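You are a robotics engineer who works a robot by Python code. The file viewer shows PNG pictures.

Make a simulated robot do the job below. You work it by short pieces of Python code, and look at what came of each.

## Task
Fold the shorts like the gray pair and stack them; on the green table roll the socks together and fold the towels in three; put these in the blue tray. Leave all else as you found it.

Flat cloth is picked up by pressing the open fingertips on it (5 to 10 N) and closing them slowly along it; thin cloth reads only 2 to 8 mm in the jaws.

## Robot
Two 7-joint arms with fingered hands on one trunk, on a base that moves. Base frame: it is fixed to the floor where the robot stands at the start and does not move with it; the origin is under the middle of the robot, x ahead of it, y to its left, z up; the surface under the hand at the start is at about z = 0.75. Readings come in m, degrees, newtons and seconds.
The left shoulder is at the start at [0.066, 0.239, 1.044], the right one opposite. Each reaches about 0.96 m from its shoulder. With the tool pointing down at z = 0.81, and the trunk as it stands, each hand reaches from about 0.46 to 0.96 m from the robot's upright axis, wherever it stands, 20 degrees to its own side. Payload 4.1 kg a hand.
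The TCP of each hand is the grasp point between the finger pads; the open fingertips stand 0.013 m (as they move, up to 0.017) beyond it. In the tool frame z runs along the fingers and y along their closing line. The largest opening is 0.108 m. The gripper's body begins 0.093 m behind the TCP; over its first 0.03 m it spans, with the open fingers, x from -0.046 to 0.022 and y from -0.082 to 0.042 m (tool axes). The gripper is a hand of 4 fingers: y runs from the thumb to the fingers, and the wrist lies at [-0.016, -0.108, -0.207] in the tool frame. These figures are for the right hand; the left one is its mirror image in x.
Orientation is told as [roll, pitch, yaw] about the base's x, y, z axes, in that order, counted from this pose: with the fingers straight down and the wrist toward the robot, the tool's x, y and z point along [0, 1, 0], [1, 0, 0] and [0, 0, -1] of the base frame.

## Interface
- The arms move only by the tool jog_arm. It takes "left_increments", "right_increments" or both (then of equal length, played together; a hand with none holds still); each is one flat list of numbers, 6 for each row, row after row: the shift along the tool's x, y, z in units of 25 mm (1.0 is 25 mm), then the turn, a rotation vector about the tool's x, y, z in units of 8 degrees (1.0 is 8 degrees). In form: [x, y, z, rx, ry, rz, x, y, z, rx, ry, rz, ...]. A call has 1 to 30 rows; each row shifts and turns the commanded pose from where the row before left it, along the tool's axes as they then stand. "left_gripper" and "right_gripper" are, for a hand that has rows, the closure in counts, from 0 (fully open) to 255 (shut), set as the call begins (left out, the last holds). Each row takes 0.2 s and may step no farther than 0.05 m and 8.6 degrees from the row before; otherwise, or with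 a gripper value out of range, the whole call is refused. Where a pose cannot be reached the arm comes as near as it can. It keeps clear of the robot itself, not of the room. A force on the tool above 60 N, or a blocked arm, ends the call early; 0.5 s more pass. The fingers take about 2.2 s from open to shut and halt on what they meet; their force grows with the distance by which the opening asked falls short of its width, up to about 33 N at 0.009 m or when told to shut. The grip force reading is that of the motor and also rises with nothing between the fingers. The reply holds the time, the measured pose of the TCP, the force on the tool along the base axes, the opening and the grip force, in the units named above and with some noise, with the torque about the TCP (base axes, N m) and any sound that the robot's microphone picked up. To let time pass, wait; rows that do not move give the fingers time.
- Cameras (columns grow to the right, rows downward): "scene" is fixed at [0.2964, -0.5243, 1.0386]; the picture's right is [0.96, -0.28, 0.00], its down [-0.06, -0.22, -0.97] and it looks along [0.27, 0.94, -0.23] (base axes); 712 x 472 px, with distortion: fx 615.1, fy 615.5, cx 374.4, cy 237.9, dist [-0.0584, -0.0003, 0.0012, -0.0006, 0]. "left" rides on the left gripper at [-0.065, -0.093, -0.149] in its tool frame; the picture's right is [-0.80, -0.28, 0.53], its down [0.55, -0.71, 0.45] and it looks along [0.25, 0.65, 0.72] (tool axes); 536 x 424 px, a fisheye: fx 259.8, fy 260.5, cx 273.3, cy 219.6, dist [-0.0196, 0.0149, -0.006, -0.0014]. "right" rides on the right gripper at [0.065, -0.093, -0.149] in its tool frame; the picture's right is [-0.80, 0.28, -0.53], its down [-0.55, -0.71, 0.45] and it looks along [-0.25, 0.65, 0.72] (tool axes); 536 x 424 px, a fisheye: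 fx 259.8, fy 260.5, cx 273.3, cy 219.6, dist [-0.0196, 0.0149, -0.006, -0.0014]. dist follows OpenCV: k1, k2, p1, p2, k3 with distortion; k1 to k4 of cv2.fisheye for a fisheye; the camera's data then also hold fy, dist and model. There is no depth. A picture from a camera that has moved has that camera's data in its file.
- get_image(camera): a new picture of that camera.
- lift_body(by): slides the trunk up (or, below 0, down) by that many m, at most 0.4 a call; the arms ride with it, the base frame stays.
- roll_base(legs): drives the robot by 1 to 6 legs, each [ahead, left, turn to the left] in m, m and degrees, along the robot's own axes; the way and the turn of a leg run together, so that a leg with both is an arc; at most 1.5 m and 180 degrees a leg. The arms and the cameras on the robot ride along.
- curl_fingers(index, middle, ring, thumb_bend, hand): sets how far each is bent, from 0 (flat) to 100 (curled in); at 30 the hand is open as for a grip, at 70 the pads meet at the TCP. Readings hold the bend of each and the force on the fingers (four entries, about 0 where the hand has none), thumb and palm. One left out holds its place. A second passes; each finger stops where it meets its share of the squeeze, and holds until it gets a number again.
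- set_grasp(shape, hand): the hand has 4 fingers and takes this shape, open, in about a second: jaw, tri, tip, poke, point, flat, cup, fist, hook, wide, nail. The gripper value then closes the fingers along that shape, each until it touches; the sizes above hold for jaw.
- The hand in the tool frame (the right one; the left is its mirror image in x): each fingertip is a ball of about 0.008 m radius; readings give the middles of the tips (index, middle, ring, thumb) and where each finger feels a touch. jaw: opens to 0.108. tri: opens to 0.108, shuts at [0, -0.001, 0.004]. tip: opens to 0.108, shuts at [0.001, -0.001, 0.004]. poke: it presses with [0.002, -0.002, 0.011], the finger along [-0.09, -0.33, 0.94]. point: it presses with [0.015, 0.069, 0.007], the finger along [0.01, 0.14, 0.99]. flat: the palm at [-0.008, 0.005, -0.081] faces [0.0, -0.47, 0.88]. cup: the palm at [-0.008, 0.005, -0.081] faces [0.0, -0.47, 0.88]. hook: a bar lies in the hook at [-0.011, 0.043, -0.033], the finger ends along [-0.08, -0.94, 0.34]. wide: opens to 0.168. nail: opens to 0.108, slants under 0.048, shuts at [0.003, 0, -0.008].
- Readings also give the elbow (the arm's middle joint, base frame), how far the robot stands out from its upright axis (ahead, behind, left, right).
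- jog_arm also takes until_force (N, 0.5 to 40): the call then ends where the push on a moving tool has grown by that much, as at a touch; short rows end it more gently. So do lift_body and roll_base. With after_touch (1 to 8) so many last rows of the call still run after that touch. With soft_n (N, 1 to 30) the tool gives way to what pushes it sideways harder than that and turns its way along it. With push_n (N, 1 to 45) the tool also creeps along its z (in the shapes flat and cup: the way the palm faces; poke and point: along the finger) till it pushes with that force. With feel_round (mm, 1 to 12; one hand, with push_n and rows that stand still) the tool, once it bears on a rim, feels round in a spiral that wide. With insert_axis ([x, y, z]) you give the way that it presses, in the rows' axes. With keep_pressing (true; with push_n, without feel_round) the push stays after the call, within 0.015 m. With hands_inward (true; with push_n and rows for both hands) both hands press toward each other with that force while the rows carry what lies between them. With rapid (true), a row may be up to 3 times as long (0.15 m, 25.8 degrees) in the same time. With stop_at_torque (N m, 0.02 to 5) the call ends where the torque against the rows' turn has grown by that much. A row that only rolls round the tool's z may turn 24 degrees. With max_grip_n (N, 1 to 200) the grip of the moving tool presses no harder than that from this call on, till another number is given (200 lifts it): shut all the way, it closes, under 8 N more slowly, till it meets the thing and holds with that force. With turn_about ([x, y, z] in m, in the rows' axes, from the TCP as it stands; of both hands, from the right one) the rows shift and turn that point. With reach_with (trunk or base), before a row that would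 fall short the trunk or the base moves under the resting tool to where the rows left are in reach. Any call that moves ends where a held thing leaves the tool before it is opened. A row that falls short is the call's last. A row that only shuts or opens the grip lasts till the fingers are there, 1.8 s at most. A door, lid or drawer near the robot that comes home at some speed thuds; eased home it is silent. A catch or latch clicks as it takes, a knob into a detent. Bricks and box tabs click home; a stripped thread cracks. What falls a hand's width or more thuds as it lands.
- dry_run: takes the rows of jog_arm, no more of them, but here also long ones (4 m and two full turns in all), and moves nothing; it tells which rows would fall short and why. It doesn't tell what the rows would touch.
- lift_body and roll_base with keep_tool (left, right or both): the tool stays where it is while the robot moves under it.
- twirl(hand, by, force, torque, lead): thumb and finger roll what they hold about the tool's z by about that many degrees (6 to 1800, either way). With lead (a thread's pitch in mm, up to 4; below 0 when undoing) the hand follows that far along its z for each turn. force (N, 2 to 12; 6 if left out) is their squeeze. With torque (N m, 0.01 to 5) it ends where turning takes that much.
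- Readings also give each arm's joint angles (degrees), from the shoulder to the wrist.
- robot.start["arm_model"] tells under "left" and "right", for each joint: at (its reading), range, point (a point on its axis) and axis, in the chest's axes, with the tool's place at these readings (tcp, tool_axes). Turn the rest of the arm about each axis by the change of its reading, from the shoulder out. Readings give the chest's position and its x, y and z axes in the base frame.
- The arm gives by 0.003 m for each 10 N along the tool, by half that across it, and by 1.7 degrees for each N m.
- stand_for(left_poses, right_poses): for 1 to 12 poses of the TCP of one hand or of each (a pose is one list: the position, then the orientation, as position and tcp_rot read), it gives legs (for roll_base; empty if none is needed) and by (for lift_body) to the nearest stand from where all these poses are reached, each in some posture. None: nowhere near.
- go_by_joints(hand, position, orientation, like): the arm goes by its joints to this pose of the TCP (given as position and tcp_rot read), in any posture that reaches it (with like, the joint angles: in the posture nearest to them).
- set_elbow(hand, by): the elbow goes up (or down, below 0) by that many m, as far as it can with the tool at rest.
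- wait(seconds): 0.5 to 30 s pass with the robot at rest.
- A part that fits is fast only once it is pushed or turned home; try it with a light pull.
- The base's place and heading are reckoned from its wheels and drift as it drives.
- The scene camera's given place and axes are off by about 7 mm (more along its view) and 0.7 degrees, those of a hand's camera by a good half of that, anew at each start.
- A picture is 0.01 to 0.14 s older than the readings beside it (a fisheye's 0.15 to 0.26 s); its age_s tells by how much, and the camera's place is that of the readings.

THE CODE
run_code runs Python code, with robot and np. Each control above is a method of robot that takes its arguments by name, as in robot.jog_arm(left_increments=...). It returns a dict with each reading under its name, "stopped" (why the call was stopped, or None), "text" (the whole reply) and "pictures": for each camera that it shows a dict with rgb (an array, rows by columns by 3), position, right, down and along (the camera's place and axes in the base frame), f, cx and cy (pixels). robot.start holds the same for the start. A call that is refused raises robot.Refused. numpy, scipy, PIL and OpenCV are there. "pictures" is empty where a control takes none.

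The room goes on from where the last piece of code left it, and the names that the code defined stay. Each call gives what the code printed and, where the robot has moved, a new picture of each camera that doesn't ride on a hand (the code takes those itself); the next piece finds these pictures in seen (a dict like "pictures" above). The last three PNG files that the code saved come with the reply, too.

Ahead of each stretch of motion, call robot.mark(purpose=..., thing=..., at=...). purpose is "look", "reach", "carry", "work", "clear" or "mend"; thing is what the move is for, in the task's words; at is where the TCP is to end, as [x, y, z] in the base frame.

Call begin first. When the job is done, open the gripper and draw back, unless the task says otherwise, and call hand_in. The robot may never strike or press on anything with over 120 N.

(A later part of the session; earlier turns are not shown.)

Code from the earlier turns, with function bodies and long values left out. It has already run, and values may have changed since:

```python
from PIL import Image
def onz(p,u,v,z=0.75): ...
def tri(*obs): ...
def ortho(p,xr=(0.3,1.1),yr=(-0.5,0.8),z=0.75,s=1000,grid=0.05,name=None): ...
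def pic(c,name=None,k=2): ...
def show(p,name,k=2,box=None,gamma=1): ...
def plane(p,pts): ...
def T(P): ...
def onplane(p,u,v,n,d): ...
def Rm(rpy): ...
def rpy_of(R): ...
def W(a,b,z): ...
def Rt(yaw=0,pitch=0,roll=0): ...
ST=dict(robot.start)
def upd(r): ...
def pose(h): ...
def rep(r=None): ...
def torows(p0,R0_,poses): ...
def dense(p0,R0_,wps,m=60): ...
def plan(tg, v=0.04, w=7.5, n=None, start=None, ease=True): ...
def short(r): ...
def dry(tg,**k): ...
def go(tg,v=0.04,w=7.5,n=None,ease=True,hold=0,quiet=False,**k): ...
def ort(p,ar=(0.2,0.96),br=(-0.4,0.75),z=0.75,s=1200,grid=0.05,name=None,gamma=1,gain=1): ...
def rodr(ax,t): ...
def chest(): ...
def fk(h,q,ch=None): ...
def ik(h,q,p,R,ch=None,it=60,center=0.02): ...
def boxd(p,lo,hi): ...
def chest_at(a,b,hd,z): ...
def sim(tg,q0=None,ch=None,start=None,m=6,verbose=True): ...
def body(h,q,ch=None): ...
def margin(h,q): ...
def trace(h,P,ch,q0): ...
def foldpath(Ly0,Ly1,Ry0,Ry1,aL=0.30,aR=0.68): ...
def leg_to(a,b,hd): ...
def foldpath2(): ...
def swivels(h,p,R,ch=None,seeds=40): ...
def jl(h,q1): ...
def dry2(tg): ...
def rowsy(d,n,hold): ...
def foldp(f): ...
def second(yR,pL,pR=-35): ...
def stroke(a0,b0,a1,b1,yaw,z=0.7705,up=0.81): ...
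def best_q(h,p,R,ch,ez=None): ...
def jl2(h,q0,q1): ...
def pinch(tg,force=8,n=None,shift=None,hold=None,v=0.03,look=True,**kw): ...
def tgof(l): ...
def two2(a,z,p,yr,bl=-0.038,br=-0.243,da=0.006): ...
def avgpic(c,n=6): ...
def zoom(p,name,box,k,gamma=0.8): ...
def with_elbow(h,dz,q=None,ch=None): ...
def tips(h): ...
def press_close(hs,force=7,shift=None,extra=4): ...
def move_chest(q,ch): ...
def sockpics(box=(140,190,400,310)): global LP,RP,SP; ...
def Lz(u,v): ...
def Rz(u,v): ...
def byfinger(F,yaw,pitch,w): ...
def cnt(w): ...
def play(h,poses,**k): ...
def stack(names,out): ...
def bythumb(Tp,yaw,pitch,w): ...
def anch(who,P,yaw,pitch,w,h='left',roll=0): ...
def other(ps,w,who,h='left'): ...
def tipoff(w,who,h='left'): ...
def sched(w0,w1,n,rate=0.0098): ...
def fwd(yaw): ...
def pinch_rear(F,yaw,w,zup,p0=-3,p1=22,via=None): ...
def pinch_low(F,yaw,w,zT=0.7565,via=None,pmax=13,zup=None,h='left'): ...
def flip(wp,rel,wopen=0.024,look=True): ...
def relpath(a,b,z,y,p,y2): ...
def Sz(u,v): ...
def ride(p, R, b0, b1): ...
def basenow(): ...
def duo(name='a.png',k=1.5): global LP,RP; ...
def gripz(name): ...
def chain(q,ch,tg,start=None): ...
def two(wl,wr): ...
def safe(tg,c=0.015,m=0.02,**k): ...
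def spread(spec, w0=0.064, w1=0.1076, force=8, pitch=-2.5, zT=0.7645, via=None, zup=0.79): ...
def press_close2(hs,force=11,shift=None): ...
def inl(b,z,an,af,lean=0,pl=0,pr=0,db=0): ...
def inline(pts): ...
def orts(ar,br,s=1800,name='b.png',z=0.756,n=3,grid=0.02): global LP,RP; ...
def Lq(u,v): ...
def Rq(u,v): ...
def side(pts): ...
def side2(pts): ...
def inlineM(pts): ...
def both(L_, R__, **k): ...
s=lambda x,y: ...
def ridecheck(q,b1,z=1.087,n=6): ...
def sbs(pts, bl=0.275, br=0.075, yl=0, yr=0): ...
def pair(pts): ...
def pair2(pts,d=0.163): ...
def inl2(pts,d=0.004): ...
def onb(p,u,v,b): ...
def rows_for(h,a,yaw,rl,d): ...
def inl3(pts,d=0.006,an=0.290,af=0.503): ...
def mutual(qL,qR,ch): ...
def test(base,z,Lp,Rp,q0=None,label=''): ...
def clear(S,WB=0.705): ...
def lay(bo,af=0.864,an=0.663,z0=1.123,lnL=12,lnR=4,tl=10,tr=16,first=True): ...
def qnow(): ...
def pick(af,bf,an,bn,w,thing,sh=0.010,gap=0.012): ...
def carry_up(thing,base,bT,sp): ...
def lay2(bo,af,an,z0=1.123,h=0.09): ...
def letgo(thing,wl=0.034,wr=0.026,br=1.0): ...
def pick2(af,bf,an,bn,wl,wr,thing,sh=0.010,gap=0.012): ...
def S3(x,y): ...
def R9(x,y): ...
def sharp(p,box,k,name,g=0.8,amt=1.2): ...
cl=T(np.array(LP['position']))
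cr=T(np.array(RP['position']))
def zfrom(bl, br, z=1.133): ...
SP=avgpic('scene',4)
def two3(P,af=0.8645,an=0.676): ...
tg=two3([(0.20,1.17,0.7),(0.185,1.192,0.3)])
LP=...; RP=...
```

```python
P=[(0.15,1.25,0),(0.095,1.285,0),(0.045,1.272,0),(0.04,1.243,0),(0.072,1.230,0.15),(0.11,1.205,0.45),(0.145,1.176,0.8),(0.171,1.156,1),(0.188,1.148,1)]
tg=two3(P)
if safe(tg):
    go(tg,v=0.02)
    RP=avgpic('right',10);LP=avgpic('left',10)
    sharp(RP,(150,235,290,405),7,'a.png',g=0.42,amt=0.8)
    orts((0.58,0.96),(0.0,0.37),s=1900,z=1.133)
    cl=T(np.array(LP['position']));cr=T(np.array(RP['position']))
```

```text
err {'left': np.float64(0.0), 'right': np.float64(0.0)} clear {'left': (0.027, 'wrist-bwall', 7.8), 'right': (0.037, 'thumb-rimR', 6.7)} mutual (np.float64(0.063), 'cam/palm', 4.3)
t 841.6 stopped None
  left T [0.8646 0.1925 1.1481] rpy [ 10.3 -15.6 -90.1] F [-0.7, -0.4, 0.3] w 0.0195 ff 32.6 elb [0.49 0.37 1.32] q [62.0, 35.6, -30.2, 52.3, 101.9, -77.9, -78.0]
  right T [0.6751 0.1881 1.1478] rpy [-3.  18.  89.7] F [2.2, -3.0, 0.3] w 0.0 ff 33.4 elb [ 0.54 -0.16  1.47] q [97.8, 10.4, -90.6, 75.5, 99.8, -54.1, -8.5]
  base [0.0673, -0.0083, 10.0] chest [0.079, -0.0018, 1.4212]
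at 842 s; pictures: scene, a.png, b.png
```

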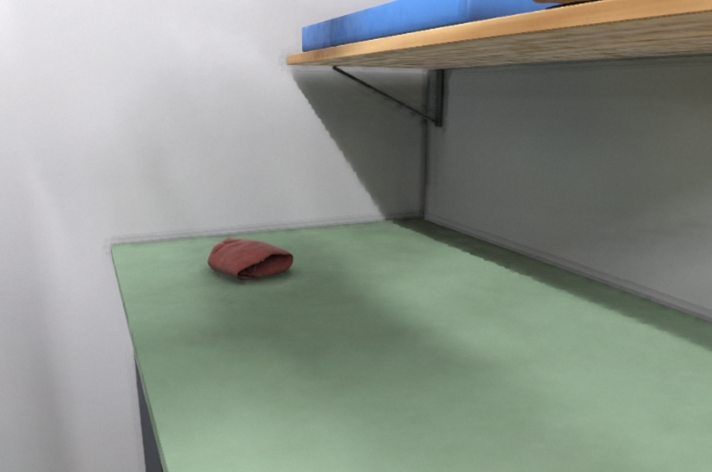

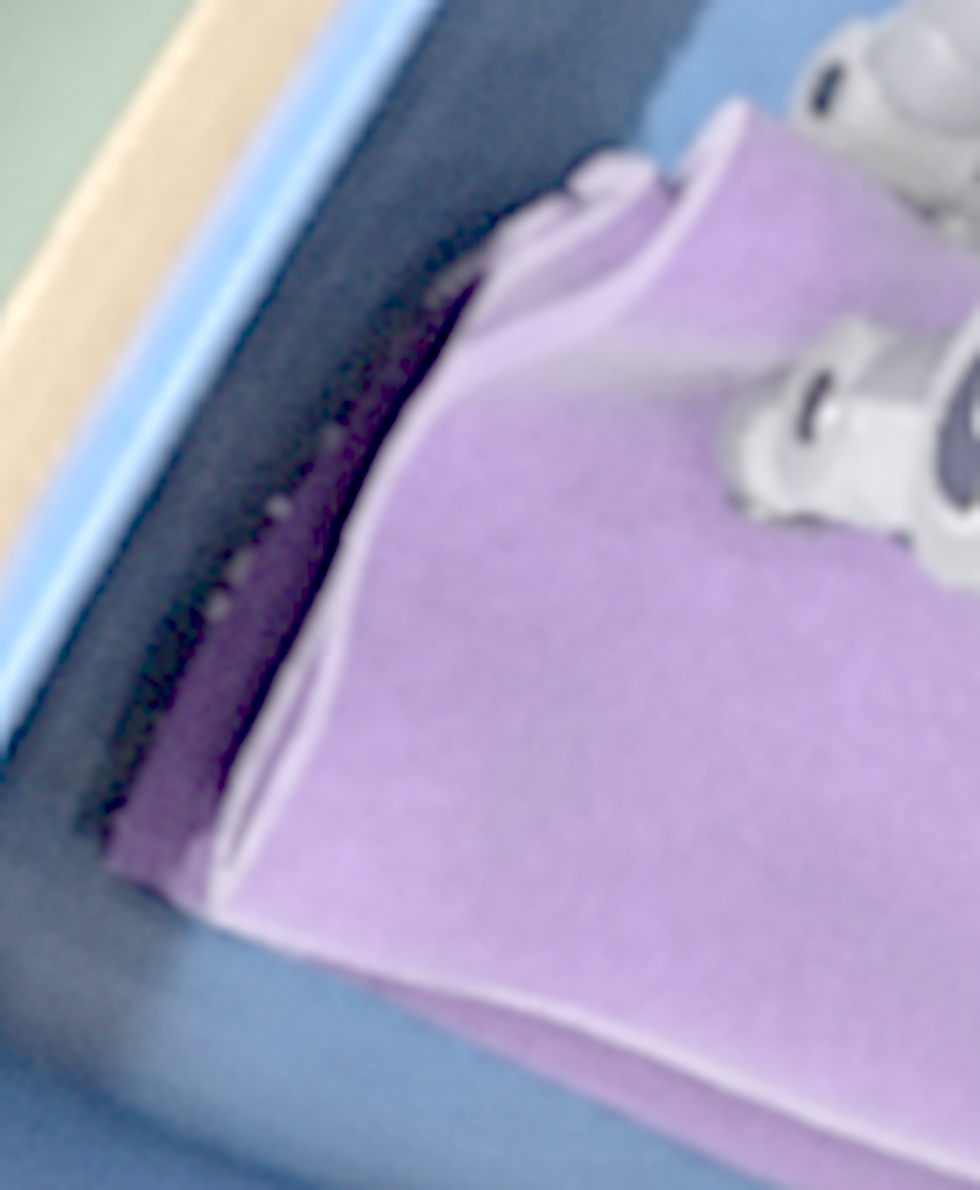

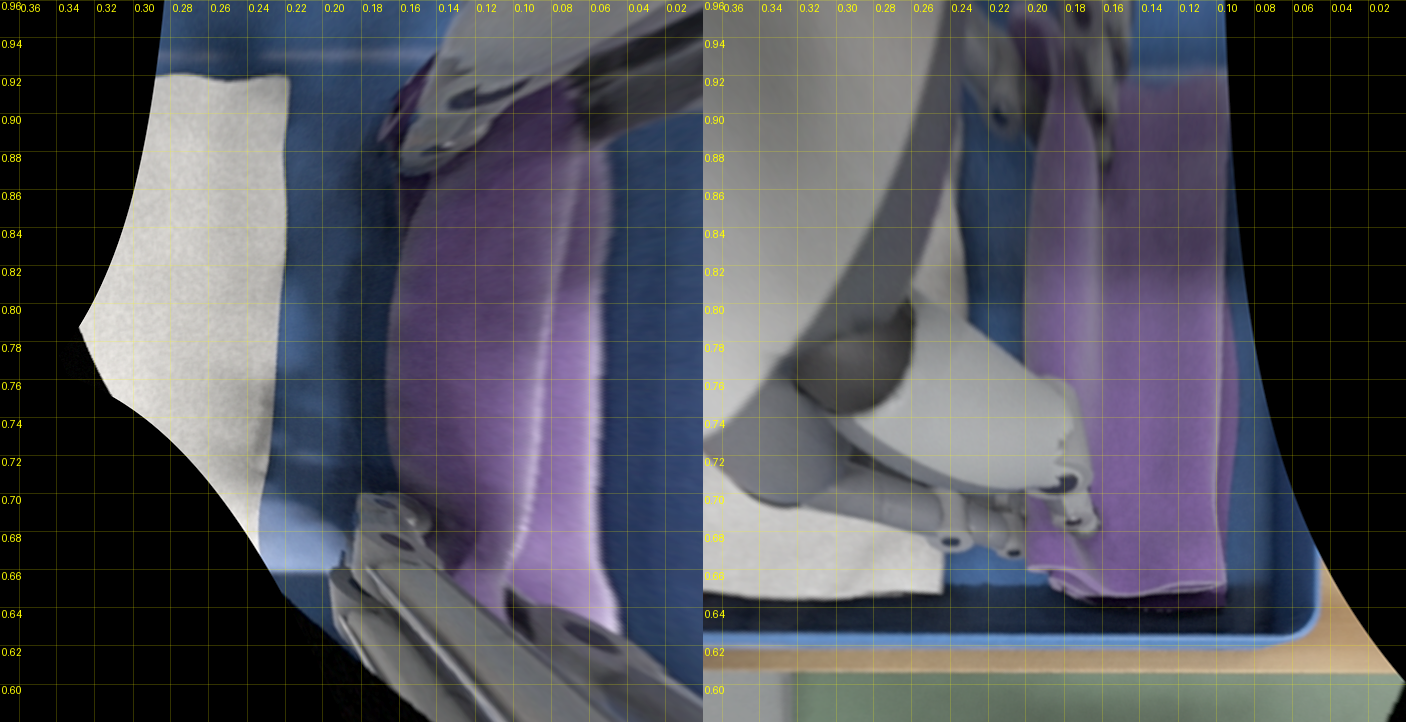

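```python
pl=T(pose('left')[0]);pr=T(pose('right')[0])
robot.mark(purpose='clear',thing='purple towel',at=W(0.77,0.21,1.19).tolist())
bs=[(0.002,1.146,1),(0.006,1.145,1),(0.011,1.145,0.95),(0.016,1.146,0.9),(0.021,1.148,0.8),(0.025,1.153,0.7),(0.028,1.165,0.5),(0.028,1.18,0.3),(0.026,1.195,0.1)]
L_=[(W(0.8645,pl[1]+b,z),Rt(-90,-16*k,10)) for b,z,k in bs];R__=[(W(0.676,pr[1]+b,z),Rt(90,4+14*k,-3)) for b,z,k in bs]
if safe({'left':L_,'right':R__}):
    r=robot.jog_arm(left_increments=torows(*pose('left'),L_),right_increments=torows(*pose('right'),R__),left_gripper=cnt(0.05),right_gripper=cnt(0.046));upd(r);rep()
duo('a.png'); orts((0.58,0.96),(0.03,0.40),s=1900,z=1.138)
```

```text
err {'left': np.float64(0.0), 'right': np.float64(0.0)} clear {'left': (0.027, 'wrist-bwall', 1.0), 'right': (0.041, 'fing-rimF', 0.0)} mutual (np.float64(0.06), 'fore/palm', 7.2)
t 844.3 stopped None
  left T [0.8649 0.219  1.1946] rpy [  9.9  -1.7 -89.6] F [-0.3, -0.7, -1.0] w 0.0511 ff 0.0 elb [0.5  0.38 1.36] q [67.6, 39.8, -37.8, 58.6, 95.8, -81.0, -68.6]
  right T [0.6765 0.2144 1.1953] rpy [-3.3  5.3 90.2] F [0.4, -2.3, 0.3] w 0.0468 ff 0.0 elb [ 0.54 -0.19  1.48] q [97.4, 15.4, -85.8, 80.8, 99.5, -46.1, -8.2]
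  base [0.0673, -0.0083, 10.0] chest [0.0791, -0.0018, 1.4208]
at 844 s; pictures: scene, a.png, b.png
```

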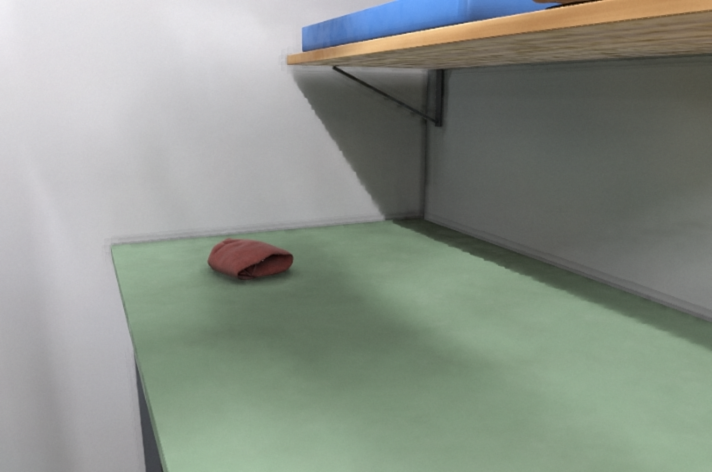

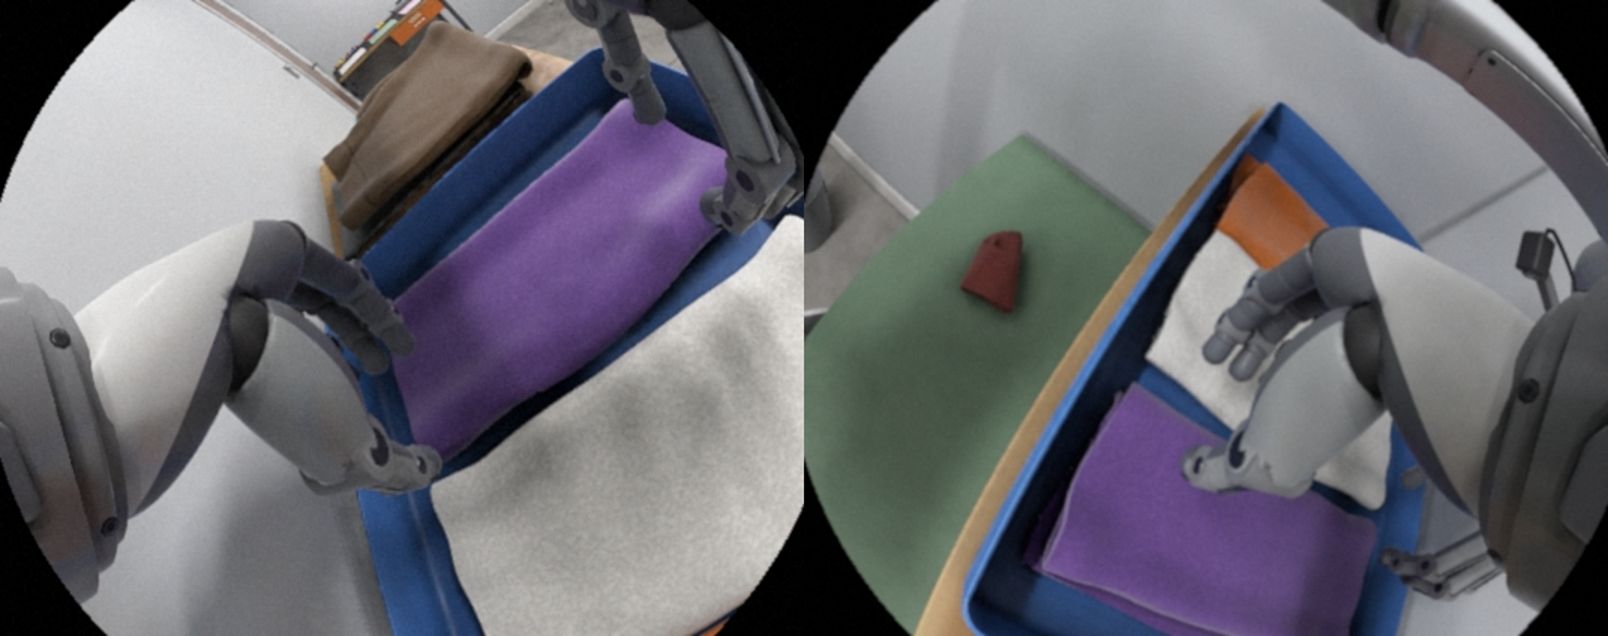

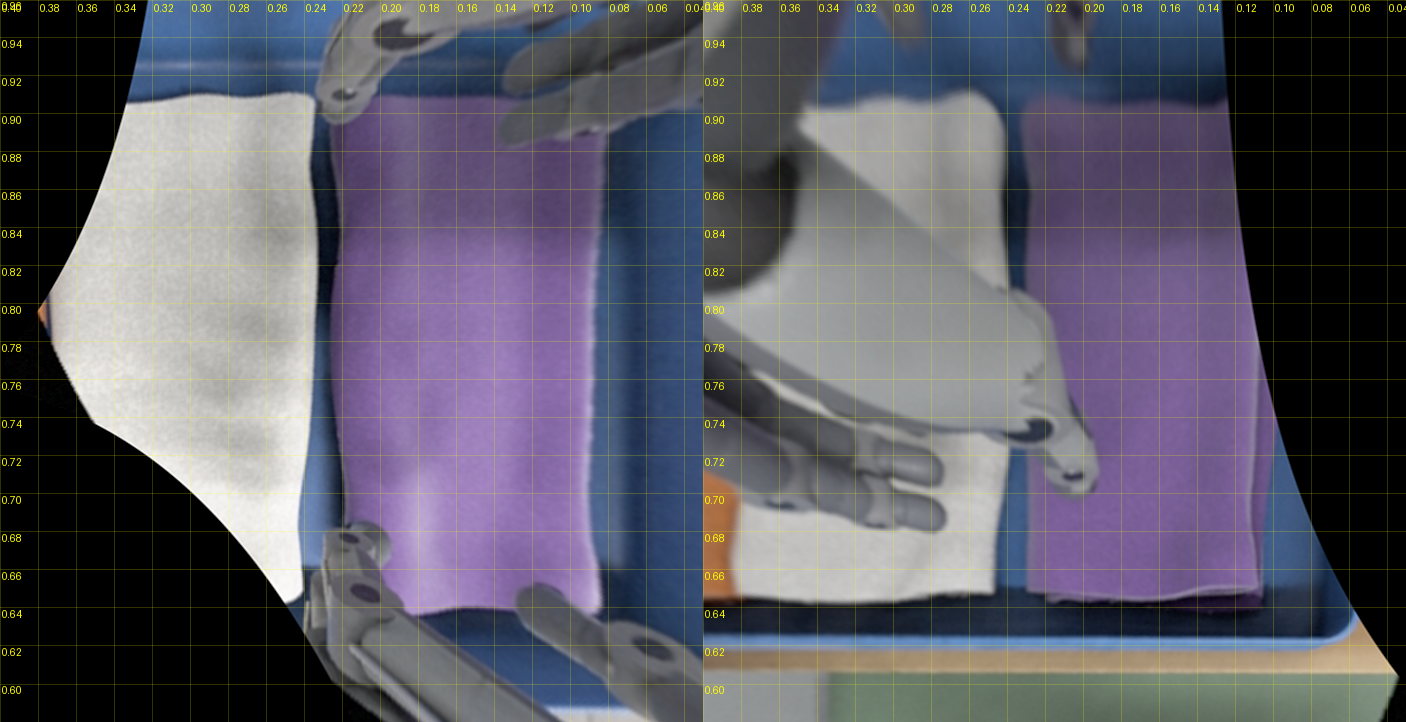

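```python
b0=basenow();print(b0)
tg={'left':[(W(0.84,0.26,1.24),Rt(-75,0,6)),(W(0.77,0.33,1.245),Rt(-30,0,0)),(W(0.70,0.355,1.235),Rt(25,0,0))],'right':[(W(0.645,0.18,1.24),Rt(90,0,-2)),(W(0.60,0.10,1.245),Rt(85,0,0)),(W(0.575,0.06,1.245),Rt(80,0,0))]}
q1,_,_,_=sim(tg,verbose=2)
b1=(-0.20,0.04,0)
ridecheck(q1,b1,z=1.421);ridecheck(q1,b1,z=1.087,n=2)
ch=chest_at(*b1,1.087)
print({h:clear(body(h,q1[h],ch)) for h in q1})
q2,_,_,_=sim({'left':[(W(0.44,0.42,0.77),Rt(25,0,0)),(W(0.44,0.42,0.90),Rt(25,0,0))]},q0=q1,ch=ch,verbose=2)
chU=chest_at(*b1,1.422)
for yaw in (60,75,90):
  for b2 in [(0.08,0.17,0),(0.08,0.17,10),(0.08,0.24,0)]:
    p,R=ride(W(0.76,0.58,1.26),Rt(yaw,0,0),b2,b1)
    print('--',yaw,b2,np.round(T(p),2))
    q3,_,_,_=sim({'left':[(p,R)]},q0=q2,ch=chU,verbose=1)
    ch2=chest_at(*b2,1.422)
    q4,_,_,_=sim({'left':[(W(0.76,0.58,1.145),Rt(yaw,0,0))]},q0=q3,ch=ch2,verbose=2)
```

```text
(np.float64(0.06510725678156985), np.float64(-0.018953234931766285), 0.8000000000000007)
0 {'left': ([68, 40, -38, 59, 96, -81, -69], [0.5, 0.38, 1.36]), 'right': ([97, 15, -85, 81, 99, -47, -8], [0.55, -0.19, 1.48])}
1 {'left': ([66, 49, -39, 71, 95, -79, -48], [0.48, 0.43, 1.38]), 'right': ([94, 25, -80, 95, 94, -46, -1], [0.55, -0.25, 1.48])}
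2 {'left': ([53, 68, -40, 102, 77, -65, 11], [0.38, 0.53, 1.38]), 'right': ([91, 38, -79, 115, 86, -46, 13], [0.54, -0.34, 1.48])}
3 {'left': ([49, 72, -46, 122, 48, -88, 81], [0.35, 0.55, 1.38]), 'right': ([87, 44, -78, 125, 77, -48, 24], [0.52, -0.39, 1.47])}
err {'left': np.float64(0.0), 'right': np.float64(0.0)} clear {'left': (0.03, 'wrist-bwall', 0.0), 'right': (0.054, 'fing-rimF', 0.0)} mutual (np.float64(0.062), 'fore/palm', 0.0)
ride (0.03, 'elbow-lwall') {'left': [0.427, 0.403, 1.239], 'right': [0.299, 0.11, 1.248]}
ride (-0.044, 'wrist-shelf') {'left': [0.427, 0.403, 0.905], 'right': [0.299, 0.11, 0.914]}
{'left': (0.03, 'elbow-lwall'), 'right': (0.213, 'palm-table')}
0 {'left': ([49, 73, -47, 122, 48, -88, 82], [0.08, 0.61, 1.06])}
1 {'left': ([41, 68, -56, 113, 34, -75, 85], [0.07, 0.6, 1.0])}
2 {'left': ([53, 75, -52, 119, 50, -83, 82], [0.07, 0.61, 1.08])}
err {'left': np.float64(0.0)} clear {'left': (0.027, 'elbow-lwall', 1.8)} mutual (np.float64(0.129), 'cam/fing', 0.3)
-- 60 (0.08, 0.17, 0) [0.48 0.45 1.26]
err {'left': np.float64(0.0)} clear {'left': (0.027, 'elbow-lwall', 0.0)} mutual (np.float64(0.15), 'cam/palm', 0.0)
0 {'left': ([68, 68, -64, 105, 55, -101, 108], [0.42, 0.7, 1.44])}
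1 {'left': ([63, 66, -74, 103, 49, -90, 115], [0.42, 0.69, 1.4])}
err {'left': np.float64(0.0)} clear {'left': (-0.061, 'elbow-lwall', 0.0)} mutual (np.float64(0.157), 'wrist/fing', 1.0)
-- 60 (0.08, 0.17, 10) [0.54 0.33 1.26]
err {'left': np.float64(0.0)} clear {'left': (0.027, 'elbow-lwall', 0.0)} mutual (np.float64(0.134), 'wrist/palm', 0.8)
0 {'left': ([75, 53, -68, 95, 53, -100, 104], [0.4, 0.68, 1.43])}
1 {'left': ([70, 51, -78, 93, 48, -89, 111], [0.4, 0.68, 1.39])}
err {'left': np.float64(0.0)} clear {'left': (-0.044, 'elbow-lwall', 0.2)} mutual (np.float64(0.095), 'wrist/palm', 1.0)
-- 60 (0.08, 0.24, 0) [0.48 0.38 1.26]
err {'left': np.float64(0.0)} clear {'left': (0.027, 'elbow-lwall', 0.0)} mutual (np.float64(0.137), 'wrist/palm', 1.0)
0 {'left': ([76, 64, -72, 107, 59, -103, 117], [0.45, 0.74, 1.46])}
1 {'left': ([70, 60, -82, 105, 52, -93, 123], [0.45, 0.73, 1.42])}
err {'left': np.float64(0.0)} clear {'left': (-0.1, 'elbow-lwall', 0.0)} mutual (np.float64(0.096), 'wrist/palm', 1.0)
-- 75 (0.08, 0.17, 0) [0.48 0.45 1.26]
err {'left': np.float64(0.0)} clear {'left': (0.027, 'elbow-lwall', 0.0)} mutual (np.float64(0.15), 'cam/palm', 0.0)
0 {'left': ([77, 67, -76, 101, 64, -104, 123], [0.43, 0.68, 1.47])}
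1 {'left': ([71, 63, -83, 99, 58, -94, 129], [0.44, 0.67, 1.43])}
err {'left': np.float64(0.0)} clear {'left': (-0.042, 'elbow-lwall', 0.2)} mutual (np.float64(0.155), 'wrist/fing', 1.0)
-- 75 (0.08, 0.17, 10) [0.54 0.33 1.26]
err {'left': np.float64(0.0)} clear {'left': (0.027, 'elbow-lwall', 0.0)} mutual (np.float64(0.131), 'wrist/palm', 0.7)
0 {'left': ([82, 51, -77, 90, 62, -103, 119], [0.42, 0.66, 1.46])}
1 {'left': ([77, 48, -86, 88, 57, -93, 125], [0.43, 0.65, 1.42])}
err {'left': np.float64(0.0)} clear {'left': (-0.023, 'elbow-lwall', 0.2)} mutual (np.float64(0.1), 'fore/palm', 1.0)
-- 75 (0.08, 0.24, 0) [0.48 0.38 1.26]
err {'left': np.float64(0.0)} clear {'left': (0.027, 'elbow-lwall', 0.0)} mutual (np.float64(0.136), 'wrist/palm', 0.8)
0 {'left': ([86, 61, -84, 103, 70, -104, 132], [0.46, 0.71, 1.5])}
1 {'left': ([79, 57, -91, 101, 63, -95, 138], [0.47, 0.7, 1.45])}
err {'left': np.float64(0.0)} clear {'left': (-0.076, 'elbow-lwall', 0.0)} mutual (np.float64(0.098), 'wrist/palm', 1.0)
-- 90 (0.08, 0.17, 0) [0.48 0.45 1.26]
err {'left': np.float64(0.0)} clear {'left': (0.027, 'elbow-lwall', 0.0)} mutual (np.float64(0.15), 'cam/palm', 0.0)
0 {'left': ([87, 64, -88, 95, 75, -105, 136], [0.45, 0.65, 1.51])}
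1 {'left': ([79, 60, -93, 93, 69, -96, 142], [0.47, 0.64, 1.45])}
err {'left': np.float64(0.0)} clear {'left': (-0.016, 'elbow-lwall', 0.0)} mutual (np.float64(0.164), 'wrist/palm', 1.0)
-- 90 (0.08, 0.17, 10) [0.54 0.33 1.26]
err {'left': np.float64(0.0)} clear {'left': (0.027, 'elbow-lwall', 0.0)} mutual (np.float64(0.13), 'wrist/palm', 0.7)
0 {'left': ([90, 48, -88, 84, 73, -104, 132], [0.44, 0.63, 1.5])}
1 {'left': ([83, 44, -94, 82, 70, -95, 137], [0.45, 0.62, 1.44])}
err {'left': np.float64(0.0)} clear {'left': (-0.006, 'fing-rimL', 1.0)} mutual (np.float64(0.104), 'fore/palm', 1.0)
-- 90 (0.08, 0.24, 0) [0.48 0.38 1.26]
err {'left': np.float64(0.0)} clear {'left': (0.027, 'elbow-lwall', 0.0)} mutual (np.float64(0.135), 'wrist/palm', 0.7)
0 {'left': ([93, 58, -94, 97, 81, -105, 144], [0.48, 0.68, 1.53])}
1 {'left': ([85, 54, -99, 95, 75, -96, 149], [0.49, 0.67, 1.47])}
err {'left': np.float64(0.0)} clear {'left': (-0.047, 'elbow-lwall', 0.0)} mutual (np.float64(0.111), 'wrist/palm', 1.0)
at 844 s; pictures: none, as the robot has not moved
```

```python
for b1 in [(-0.20,-0.03,0),(-0.22,-0.06,0)]:
    ch=chest_at(*b1,1.087);chU=chest_at(*b1,1.422)
    p,R=ride(W(0.43,0.42,1.235),Rt(25,0,0),b1,b0);print('b1',b1,np.round(T(p),2))
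    tg={'left':[(W(0.84,0.26,1.24),Rt(-75,0,6)),(W(0.78,0.36,1.245),Rt(-30,0,0)),(p,R)],'right':[(W(0.645,0.19,1.24),Rt(90,0,-2)),(W(0.61,0.15,1.245),Rt(85,0,0)),(W(0.585,0.12,1.245),Rt(80,0,0))]}
    q1,_,_,_=sim(tg,verbose=1)
    q2,_,_,_=sim({'left':[(W(0.44,0.42,0.77),Rt(25,0,0)),(W(0.44,0.42,0.90),Rt(25,0,0))]},q0=q1,ch=ch,verbose=2)
    for b2 in [(0.07,0.04,0),(0.07,0.07,0),(0.07,0.04,10),(0.05,0.08,5)]:
        p,R=ride(W(0.75,0.58,1.25),Rt(70,0,0),b2,b1)
        print('--',b2,np.round(T(p),2))
        q3,_,_,_=sim({'left':[(p,R)]},q0=q2,ch=chU,verbose=1)
        q4,_,_,_=sim({'left':[(W(0.75,0.58,1.145),Rt(70,0,0))]},q0=q3,ch=chest_at(*b2,1.422),verbose=2)
```

```text
b1 (-0.2, -0.03, 0) [0.69 0.44 1.23]
err {'left': np.float64(0.0), 'right': np.float64(0.0)} clear {'left': (0.03, 'wrist-bwall', 0.0), 'right': (0.054, 'fing-rimF', 0.0)} mutual (np.float64(0.062), 'fore/palm', 0.0)
0 {'left': ([41, 82, -41, 119, 51, -78, 75], [0.02, 0.56, 1.08])}
1 {'left': ([35, 72, -49, 109, 37, -68, 77], [0.03, 0.55, 1.01])}
2 {'left': ([46, 80, -46, 114, 52, -76, 73], [0.04, 0.56, 1.08])}
err {'left': np.float64(0.0)} clear {'left': (0.069, 'palm-table', 1.0)} mutual (np.float64(0.141), 'cam/fing', 0.8)
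-- (0.07, 0.04, 0) [0.48 0.51 1.25]
err {'left': np.float64(0.0)} clear {'left': (0.079, 'elbow-lwall', 0.0)} mutual (np.float64(0.157), 'cam/palm', 0.0)
0 {'left': ([60, 72, -56, 92, 52, -97, 100], [0.37, 0.59, 1.42])}
1 {'left': ([55, 69, -64, 90, 48, -87, 107], [0.37, 0.59, 1.39])}
err {'left': np.float64(0.0)} clear {'left': (-0.007, 'fing-rimL', 1.0)} mutual (np.float64(0.214), 'wrist/fing', 1.0)
-- (0.07, 0.07, 0) [0.48 0.48 1.25]
err {'left': np.float64(0.0)} clear {'left': (0.079, 'elbow-lwall', 0.0)} mutual (np.float64(0.157), 'cam/palm', 0.0)
0 {'left': ([61, 71, -57, 95, 52, -100, 103], [0.38, 0.61, 1.42])}
1 {'left': ([57, 68, -66, 93, 48, -90, 110], [0.38, 0.61, 1.39])}
err {'left': np.float64(0.0)} clear {'left': (-0.007, 'fing-rimL', 1.0)} mutual (np.float64(0.186), 'wrist/fing', 1.0)
-- (0.07, 0.04, 10) [0.56 0.38 1.25]
err {'left': np.float64(0.0)} clear {'left': (0.078, 'fing-rimF', 1.0)} mutual (np.float64(0.157), 'cam/palm', 0.2)
0 {'left': ([69, 56, -61, 82, 49, -97, 96], [0.37, 0.57, 1.41])}
1 {'left': ([64, 54, -69, 80, 46, -87, 102], [0.37, 0.57, 1.37])}
err {'left': np.float64(0.0)} clear {'left': (-0.007, 'fing-rimL', 1.0)} mutual (np.float64(0.143), 'fore/fing', 1.0)
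-- (0.05, 0.08, 5) [0.54 0.41 1.25]
err {'left': np.float64(0.0)} clear {'left': (0.079, 'elbow-lwall', 0.0)} mutual (np.float64(0.157), 'cam/palm', 0.0)
0 {'left': ([68, 59, -61, 86, 50, -100, 100], [0.38, 0.6, 1.41])}
1 {'left': ([63, 57, -69, 84, 47, -90, 107], [0.38, 0.6, 1.38])}
err {'left': np.float64(0.0)} clear {'left': (-0.007, 'fing-rimL', 1.0)} mutual (np.float64(0.153), 'fore/fing', 1.0)
b1 (-0.22, -0.06, 0) [0.71 0.47 1.23]
err {'left': np.float64(0.0), 'right': np.float64(0.0)} clear {'left': (0.03, 'wrist-bwall', 0.0), 'right': (0.054, 'fing-rimF', 0.0)} mutual (np.float64(0.062), 'fore/palm', 0.0)
0 {'left': ([42, 81, -41, 113, 53, -75, 70], [0.0, 0.53, 1.08])}
1 {'left': ([36, 72, -48, 103, 40, -65, 72], [0.02, 0.51, 1.0])}
2 {'left': ([46, 79, -45, 108, 53, -74, 68], [0.02, 0.52, 1.08])}
err {'left': np.float64(0.0)} clear {'left': (0.069, 'palm-table', 1.0)} mutual (np.float64(0.175), 'cam/fing', 0.8)
-- (0.07, 0.04, 0) [0.46 0.48 1.25]
err {'left': np.float64(0.0)} clear {'left': (0.111, 'elbow-lwall', 0.0)} mutual (np.float64(0.19), 'cam/palm', 0.0)
0 {'left': ([59, 72, -55, 92, 51, -98, 100], [0.37, 0.59, 1.42])}
1 {'left': ([55, 69, -64, 90, 48, -88, 107], [0.37, 0.59, 1.39])}
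err {'left': np.float64(0.0)} clear {'left': (-0.007, 'fing-rimL', 1.0)} mutual (np.float64(0.214), 'wrist/fing', 1.0)
-- (0.07, 0.07, 0) [0.46 0.45 1.25]
err {'left': np.float64(0.0)} clear {'left': (0.111, 'elbow-lwall', 0.0)} mutual (np.float64(0.19), 'cam/palm', 0.0)
0 {'left': ([61, 70, -56, 95, 52, -100, 103], [0.38, 0.61, 1.42])}
1 {'left': ([56, 68, -65, 93, 48, -90, 110], [0.38, 0.61, 1.39])}
err {'left': np.float64(0.0)} clear {'left': (-0.007, 'fing-rimL', 1.0)} mutual (np.float64(0.186), 'wrist/fing', 1.0)
-- (0.07, 0.04, 10) [0.54 0.35 1.25]
err {'left': np.float64(0.0)} clear {'left': (0.086, 'fing-rimF', 1.0)} mutual (np.float64(0.167), 'fore/palm', 1.0)
0 {'left': ([69, 56, -60, 82, 48, -98, 96], [0.37, 0.57, 1.41])}
1 {'left': ([64, 54, -68, 80, 46, -88, 102], [0.37, 0.57, 1.37])}
err {'left': np.float64(0.0)} clear {'left': (-0.007, 'fing-rimL', 1.0)} mutual (np.float64(0.143), 'fore/fing', 1.0)
-- (0.05, 0.08, 5) [0.52 0.38 1.25]
err {'left': np.float64(0.0)} clear {'left': (0.101, 'fing-rimF', 1.0)} mutual (np.float64(0.179), 'fore/palm', 1.0)
0 {'left': ([67, 59, -60, 86, 49, -100, 100], [0.38, 0.6, 1.41])}
1 {'left': ([63, 57, -68, 84, 47, -90, 107], [0.38, 0.6, 1.37])}
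err {'left': np.float64(0.0)} clear {'left': (-0.007, 'fing-rimL', 1.0)} mutual (np.float64(0.153), 'fore/fing', 1.0)
at 844 s; pictures: none, as the robot has not moved
```

```python
b1=(-0.20,-0.03,0);b0=basenow()
p,R=ride(W(0.42,0.42,1.235),Rt(25,0,0),b1,b0)
tg={'left':[(W(0.84,0.26,1.24),Rt(-75,0,6)),(W(0.78,0.36,1.245),Rt(-30,0,0)),(p,R)],'right':[(W(0.645,0.19,1.24),Rt(90,0,-2)),(W(0.61,0.16,1.235),Rt(85,0,0)),(W(0.585,0.14,1.225),Rt(80,0,0))]}
robot.mark(purpose='reach',thing='rolled socks',at=W(0.435,0.42,0.77).tolist())
if safe(tg):
    go(tg,v=0.03,left_gripper=0,quiet=True)
    if ridecheck(qnow(),b1,z=ST['chest position'][2],n=10)>0.02:
        r=robot.roll_base(legs=[leg_to(*b1)]);upd(r);print(r['stopped'],basenow())
        zc=ST['chest position'][2]
        m=min(clear(body(h,qnow()[h],chest_at(*basenow(),z)))[0] for h in ('left','right') for z in np.linspace(zc,1.087,12));print('lowering clearance',m)
        if m>0.025 and not r['stopped']:
            r=robot.lift_body(by=1.087-zc);upd(r)
rep();duo('a.png'); orts((0.30,0.58),(0.28,0.56),s=2600,z=0.772)
```

```text
err {'left': np.float64(0.0), 'right': np.float64(0.0)} clear {'left': (0.03, 'wrist-bwall', 0.0), 'right': (0.048, 'fing-rimF', 3.0)} mutual (np.float64(0.062), 'fore/palm', 0.0)
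ride (0.056, 'fing-rimF') {'left': [0.405, 0.417, 1.241], 'right': [0.308, 0.117, 1.23]}
None (np.float64(-0.19544143865110755), np.float64(-0.028316851131179196), -0.29999999999999893)
lowering clearance 0.072
t 855.7 stopped None
  left T [0.4216 0.4211 0.9015] rpy [-0.2  0.1 24.8] F [-2.3, 1.2, -1.1] w 0.103 ff 0.0 elb [0.03 0.57 1.05] q [34.2, 78.0, -30.7, 120.8, 49.6, -83.3, 72.0]
  right T [0.323  0.1228 0.8909] rpy [ 0.1  0.  79.1] F [0.6, -1.6, 0.6] w 0.0468 ff 0.0 elb [ 0.27 -0.32  1.18] q [97.5, 33.5, -90.5, 114.9, 75.1, -37.6, 31.4]
  base [-0.1882, -0.0591, 8.9] chest [-0.1822, -0.0538, 1.089]
at 856 s; pictures: scene, a.png, b.png
```

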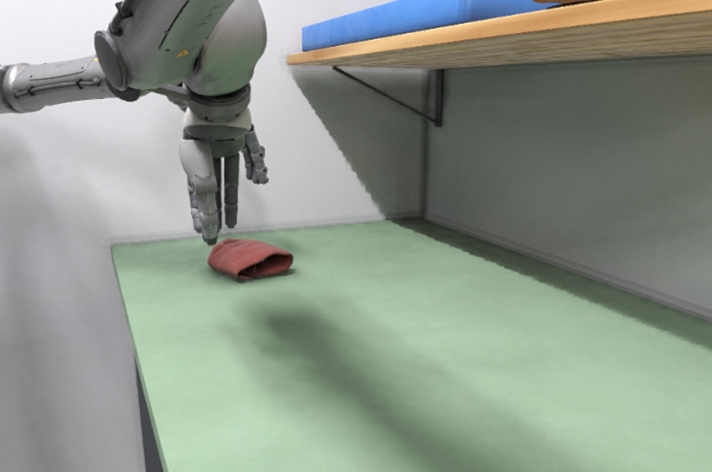

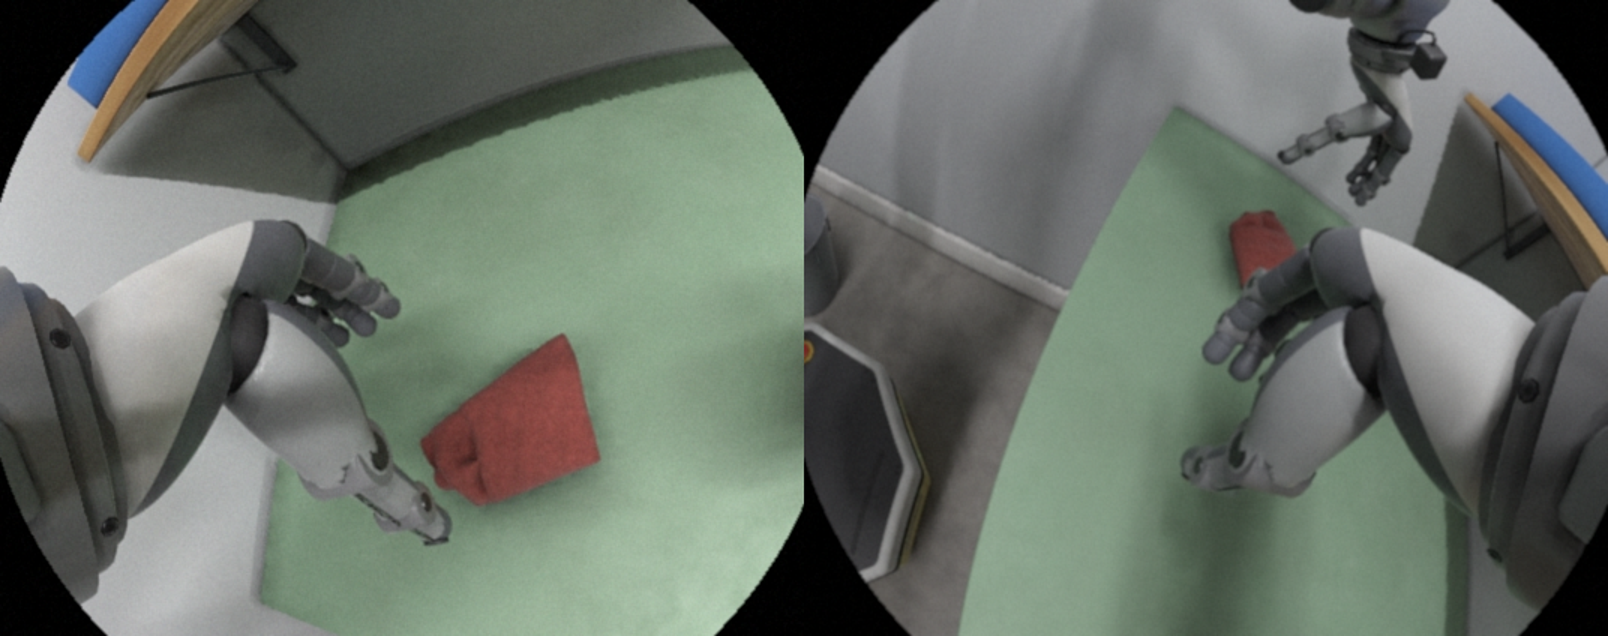

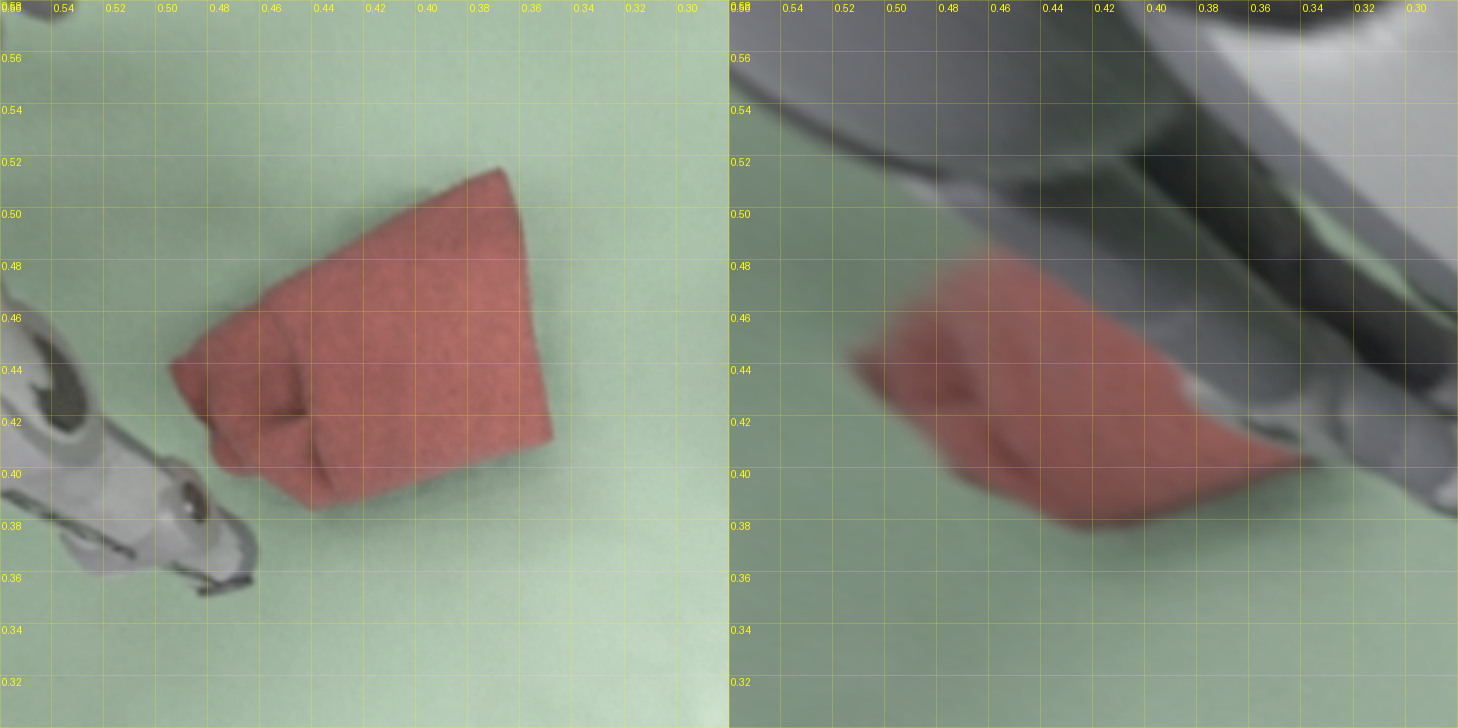

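```python
Rg=Rt(22,-0.8,0);c=(0.434,0.412)
tg={'left':[(W(c[0],c[1],0.83),Rg),(W(c[0],c[1],0.7695),Rg)]}
if safe(tg):
    go(tg,v=0.02,quiet=True,until_force=12)
    print(np.round(tips('left'),3),ST['left_wrist_force'],ST['stopped'])
    duo('a.png');SP=avgpic('scene',4);zoom(SP,'b.png',(170,190,330,300),8)
```

```text
err {'left': np.float64(0.0)} clear {'left': (0.067, 'elbow-lwall', 0.0)} mutual (np.float64(0.11), 'cam/fing', 2.0)
[[0.495 0.428 0.767]
 [0.488 0.445 0.766]
 [0.483 0.461 0.77 ]
 [0.375 0.395 0.766]] [-0.3, -0.4, 0.9] None
at 862 s; pictures: scene, a.png, b.png
```

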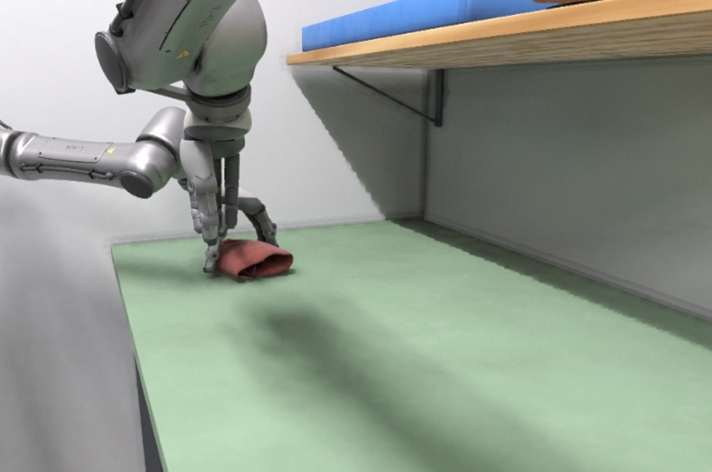

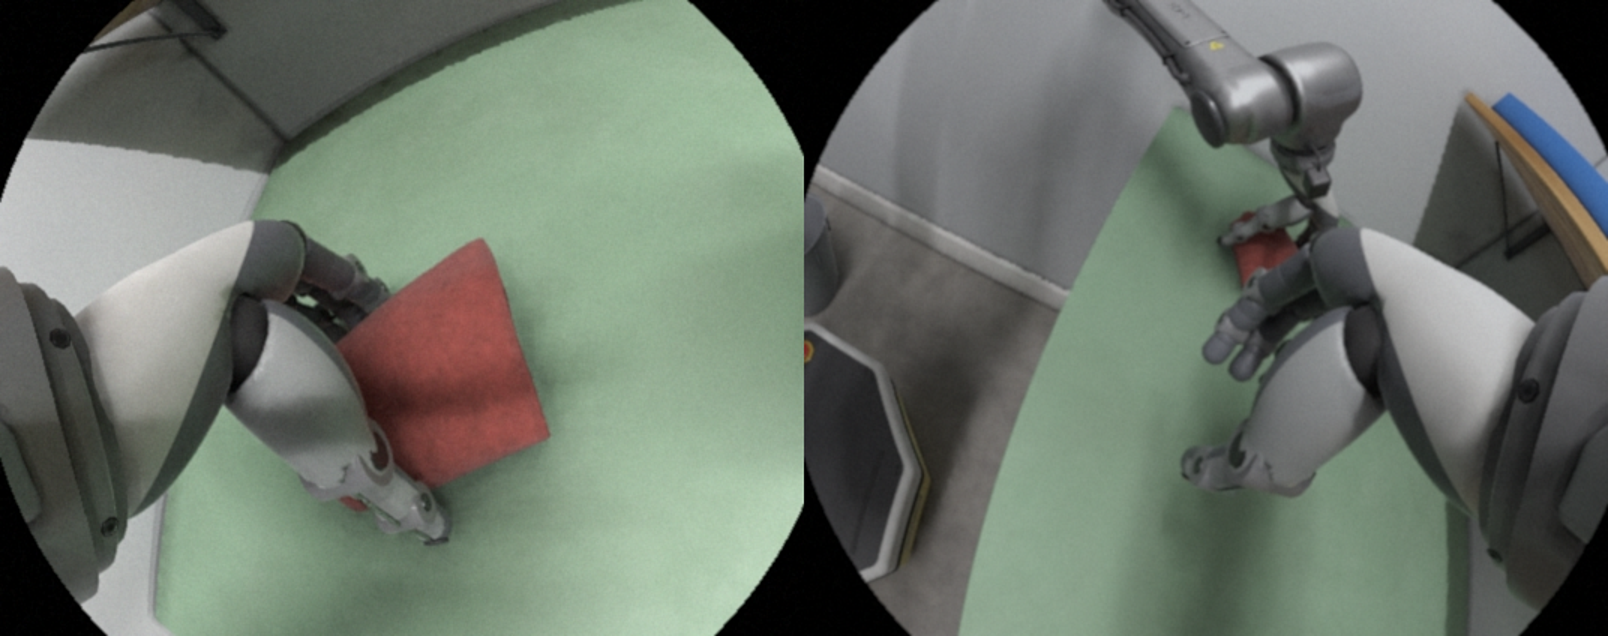

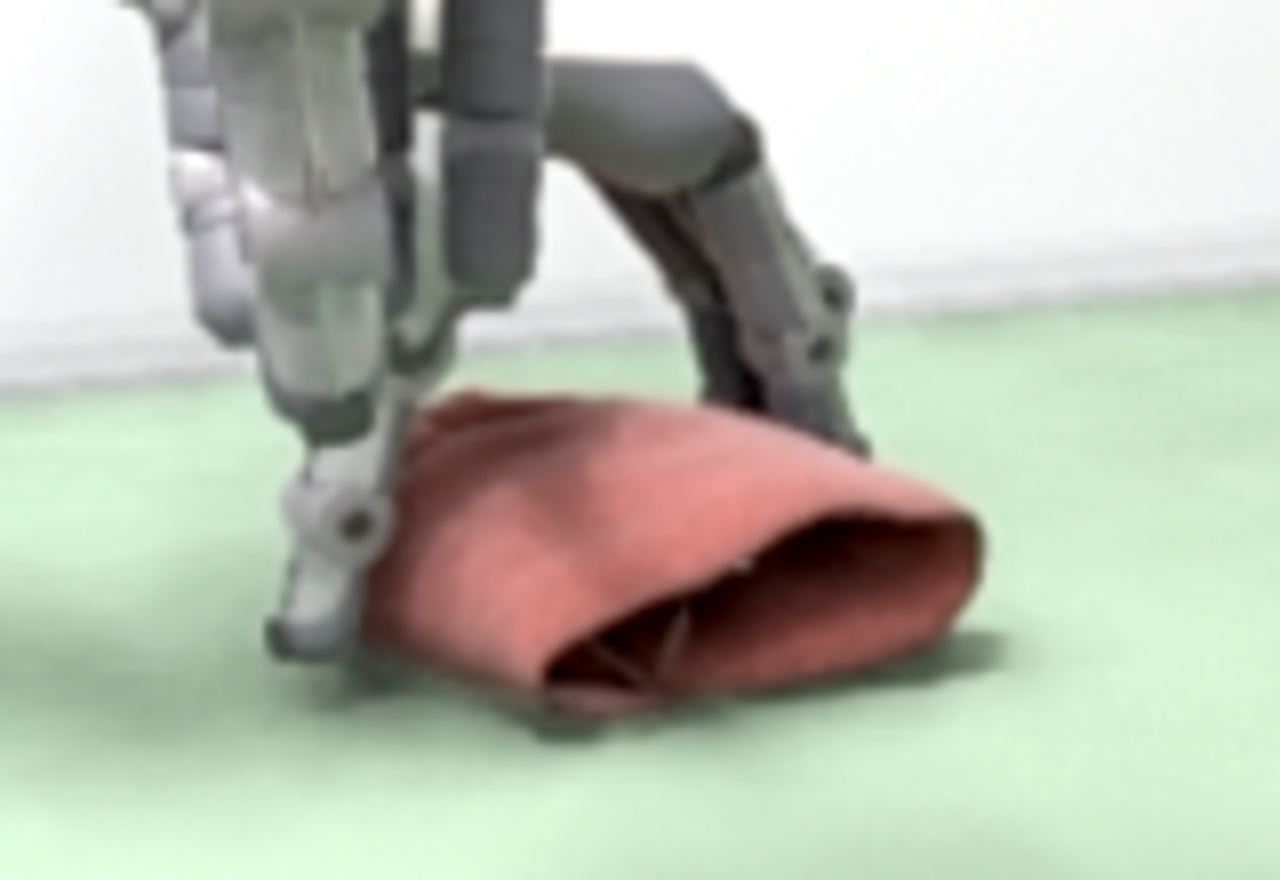

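```python
rows=[0,0,0.001/0.025,0,0,0]+[0.]*6*8
r=robot.jog_arm(left_increments=rows,left_gripper=cnt(0.036),max_grip_n=8);upd(r);rep()
print(np.round(tips('left'),3),ST['left_finger forces'],ST.get('left_touch'))
duo('a.png');SP=avgpic('scene',4);zoom(SP,'b.png',(170,190,330,300),8)
```

```text
t 864.6 stopped None
  left T [0.4353 0.4131 0.7676] rpy [ 0.  -0.5 22.2] F [0.2, -0.6, 0.7] w 0.0296 ff 0.6 elb [0.02 0.55 0.97] q [26.0, 68.2, -37.5, 113.2, 33.3, -72.7, 71.4]
  right T [0.3232 0.1227 0.8902] rpy [ 0.1  0.  79.1] F [0.9, -1.1, -0.5] w 0.0468 ff 0.0 elb [ 0.27 -0.32  1.18] q [97.4, 33.5, -90.5, 114.8, 75.0, -37.6, 31.4]
  base [-0.1882, -0.0591, 8.9] chest [-0.1821, -0.0539, 1.089]
[[0.458 0.413 0.764]
 [0.453 0.431 0.763]
 [0.44  0.445 0.768]
 [0.413 0.404 0.764]] [0.1, 0.0, 0.0, 0.0, 0.0, 0.1] [None, None, None, [-0.0002, -0.0417, 0.0128]]
at 865 s; pictures: scene, a.png, b.png
```

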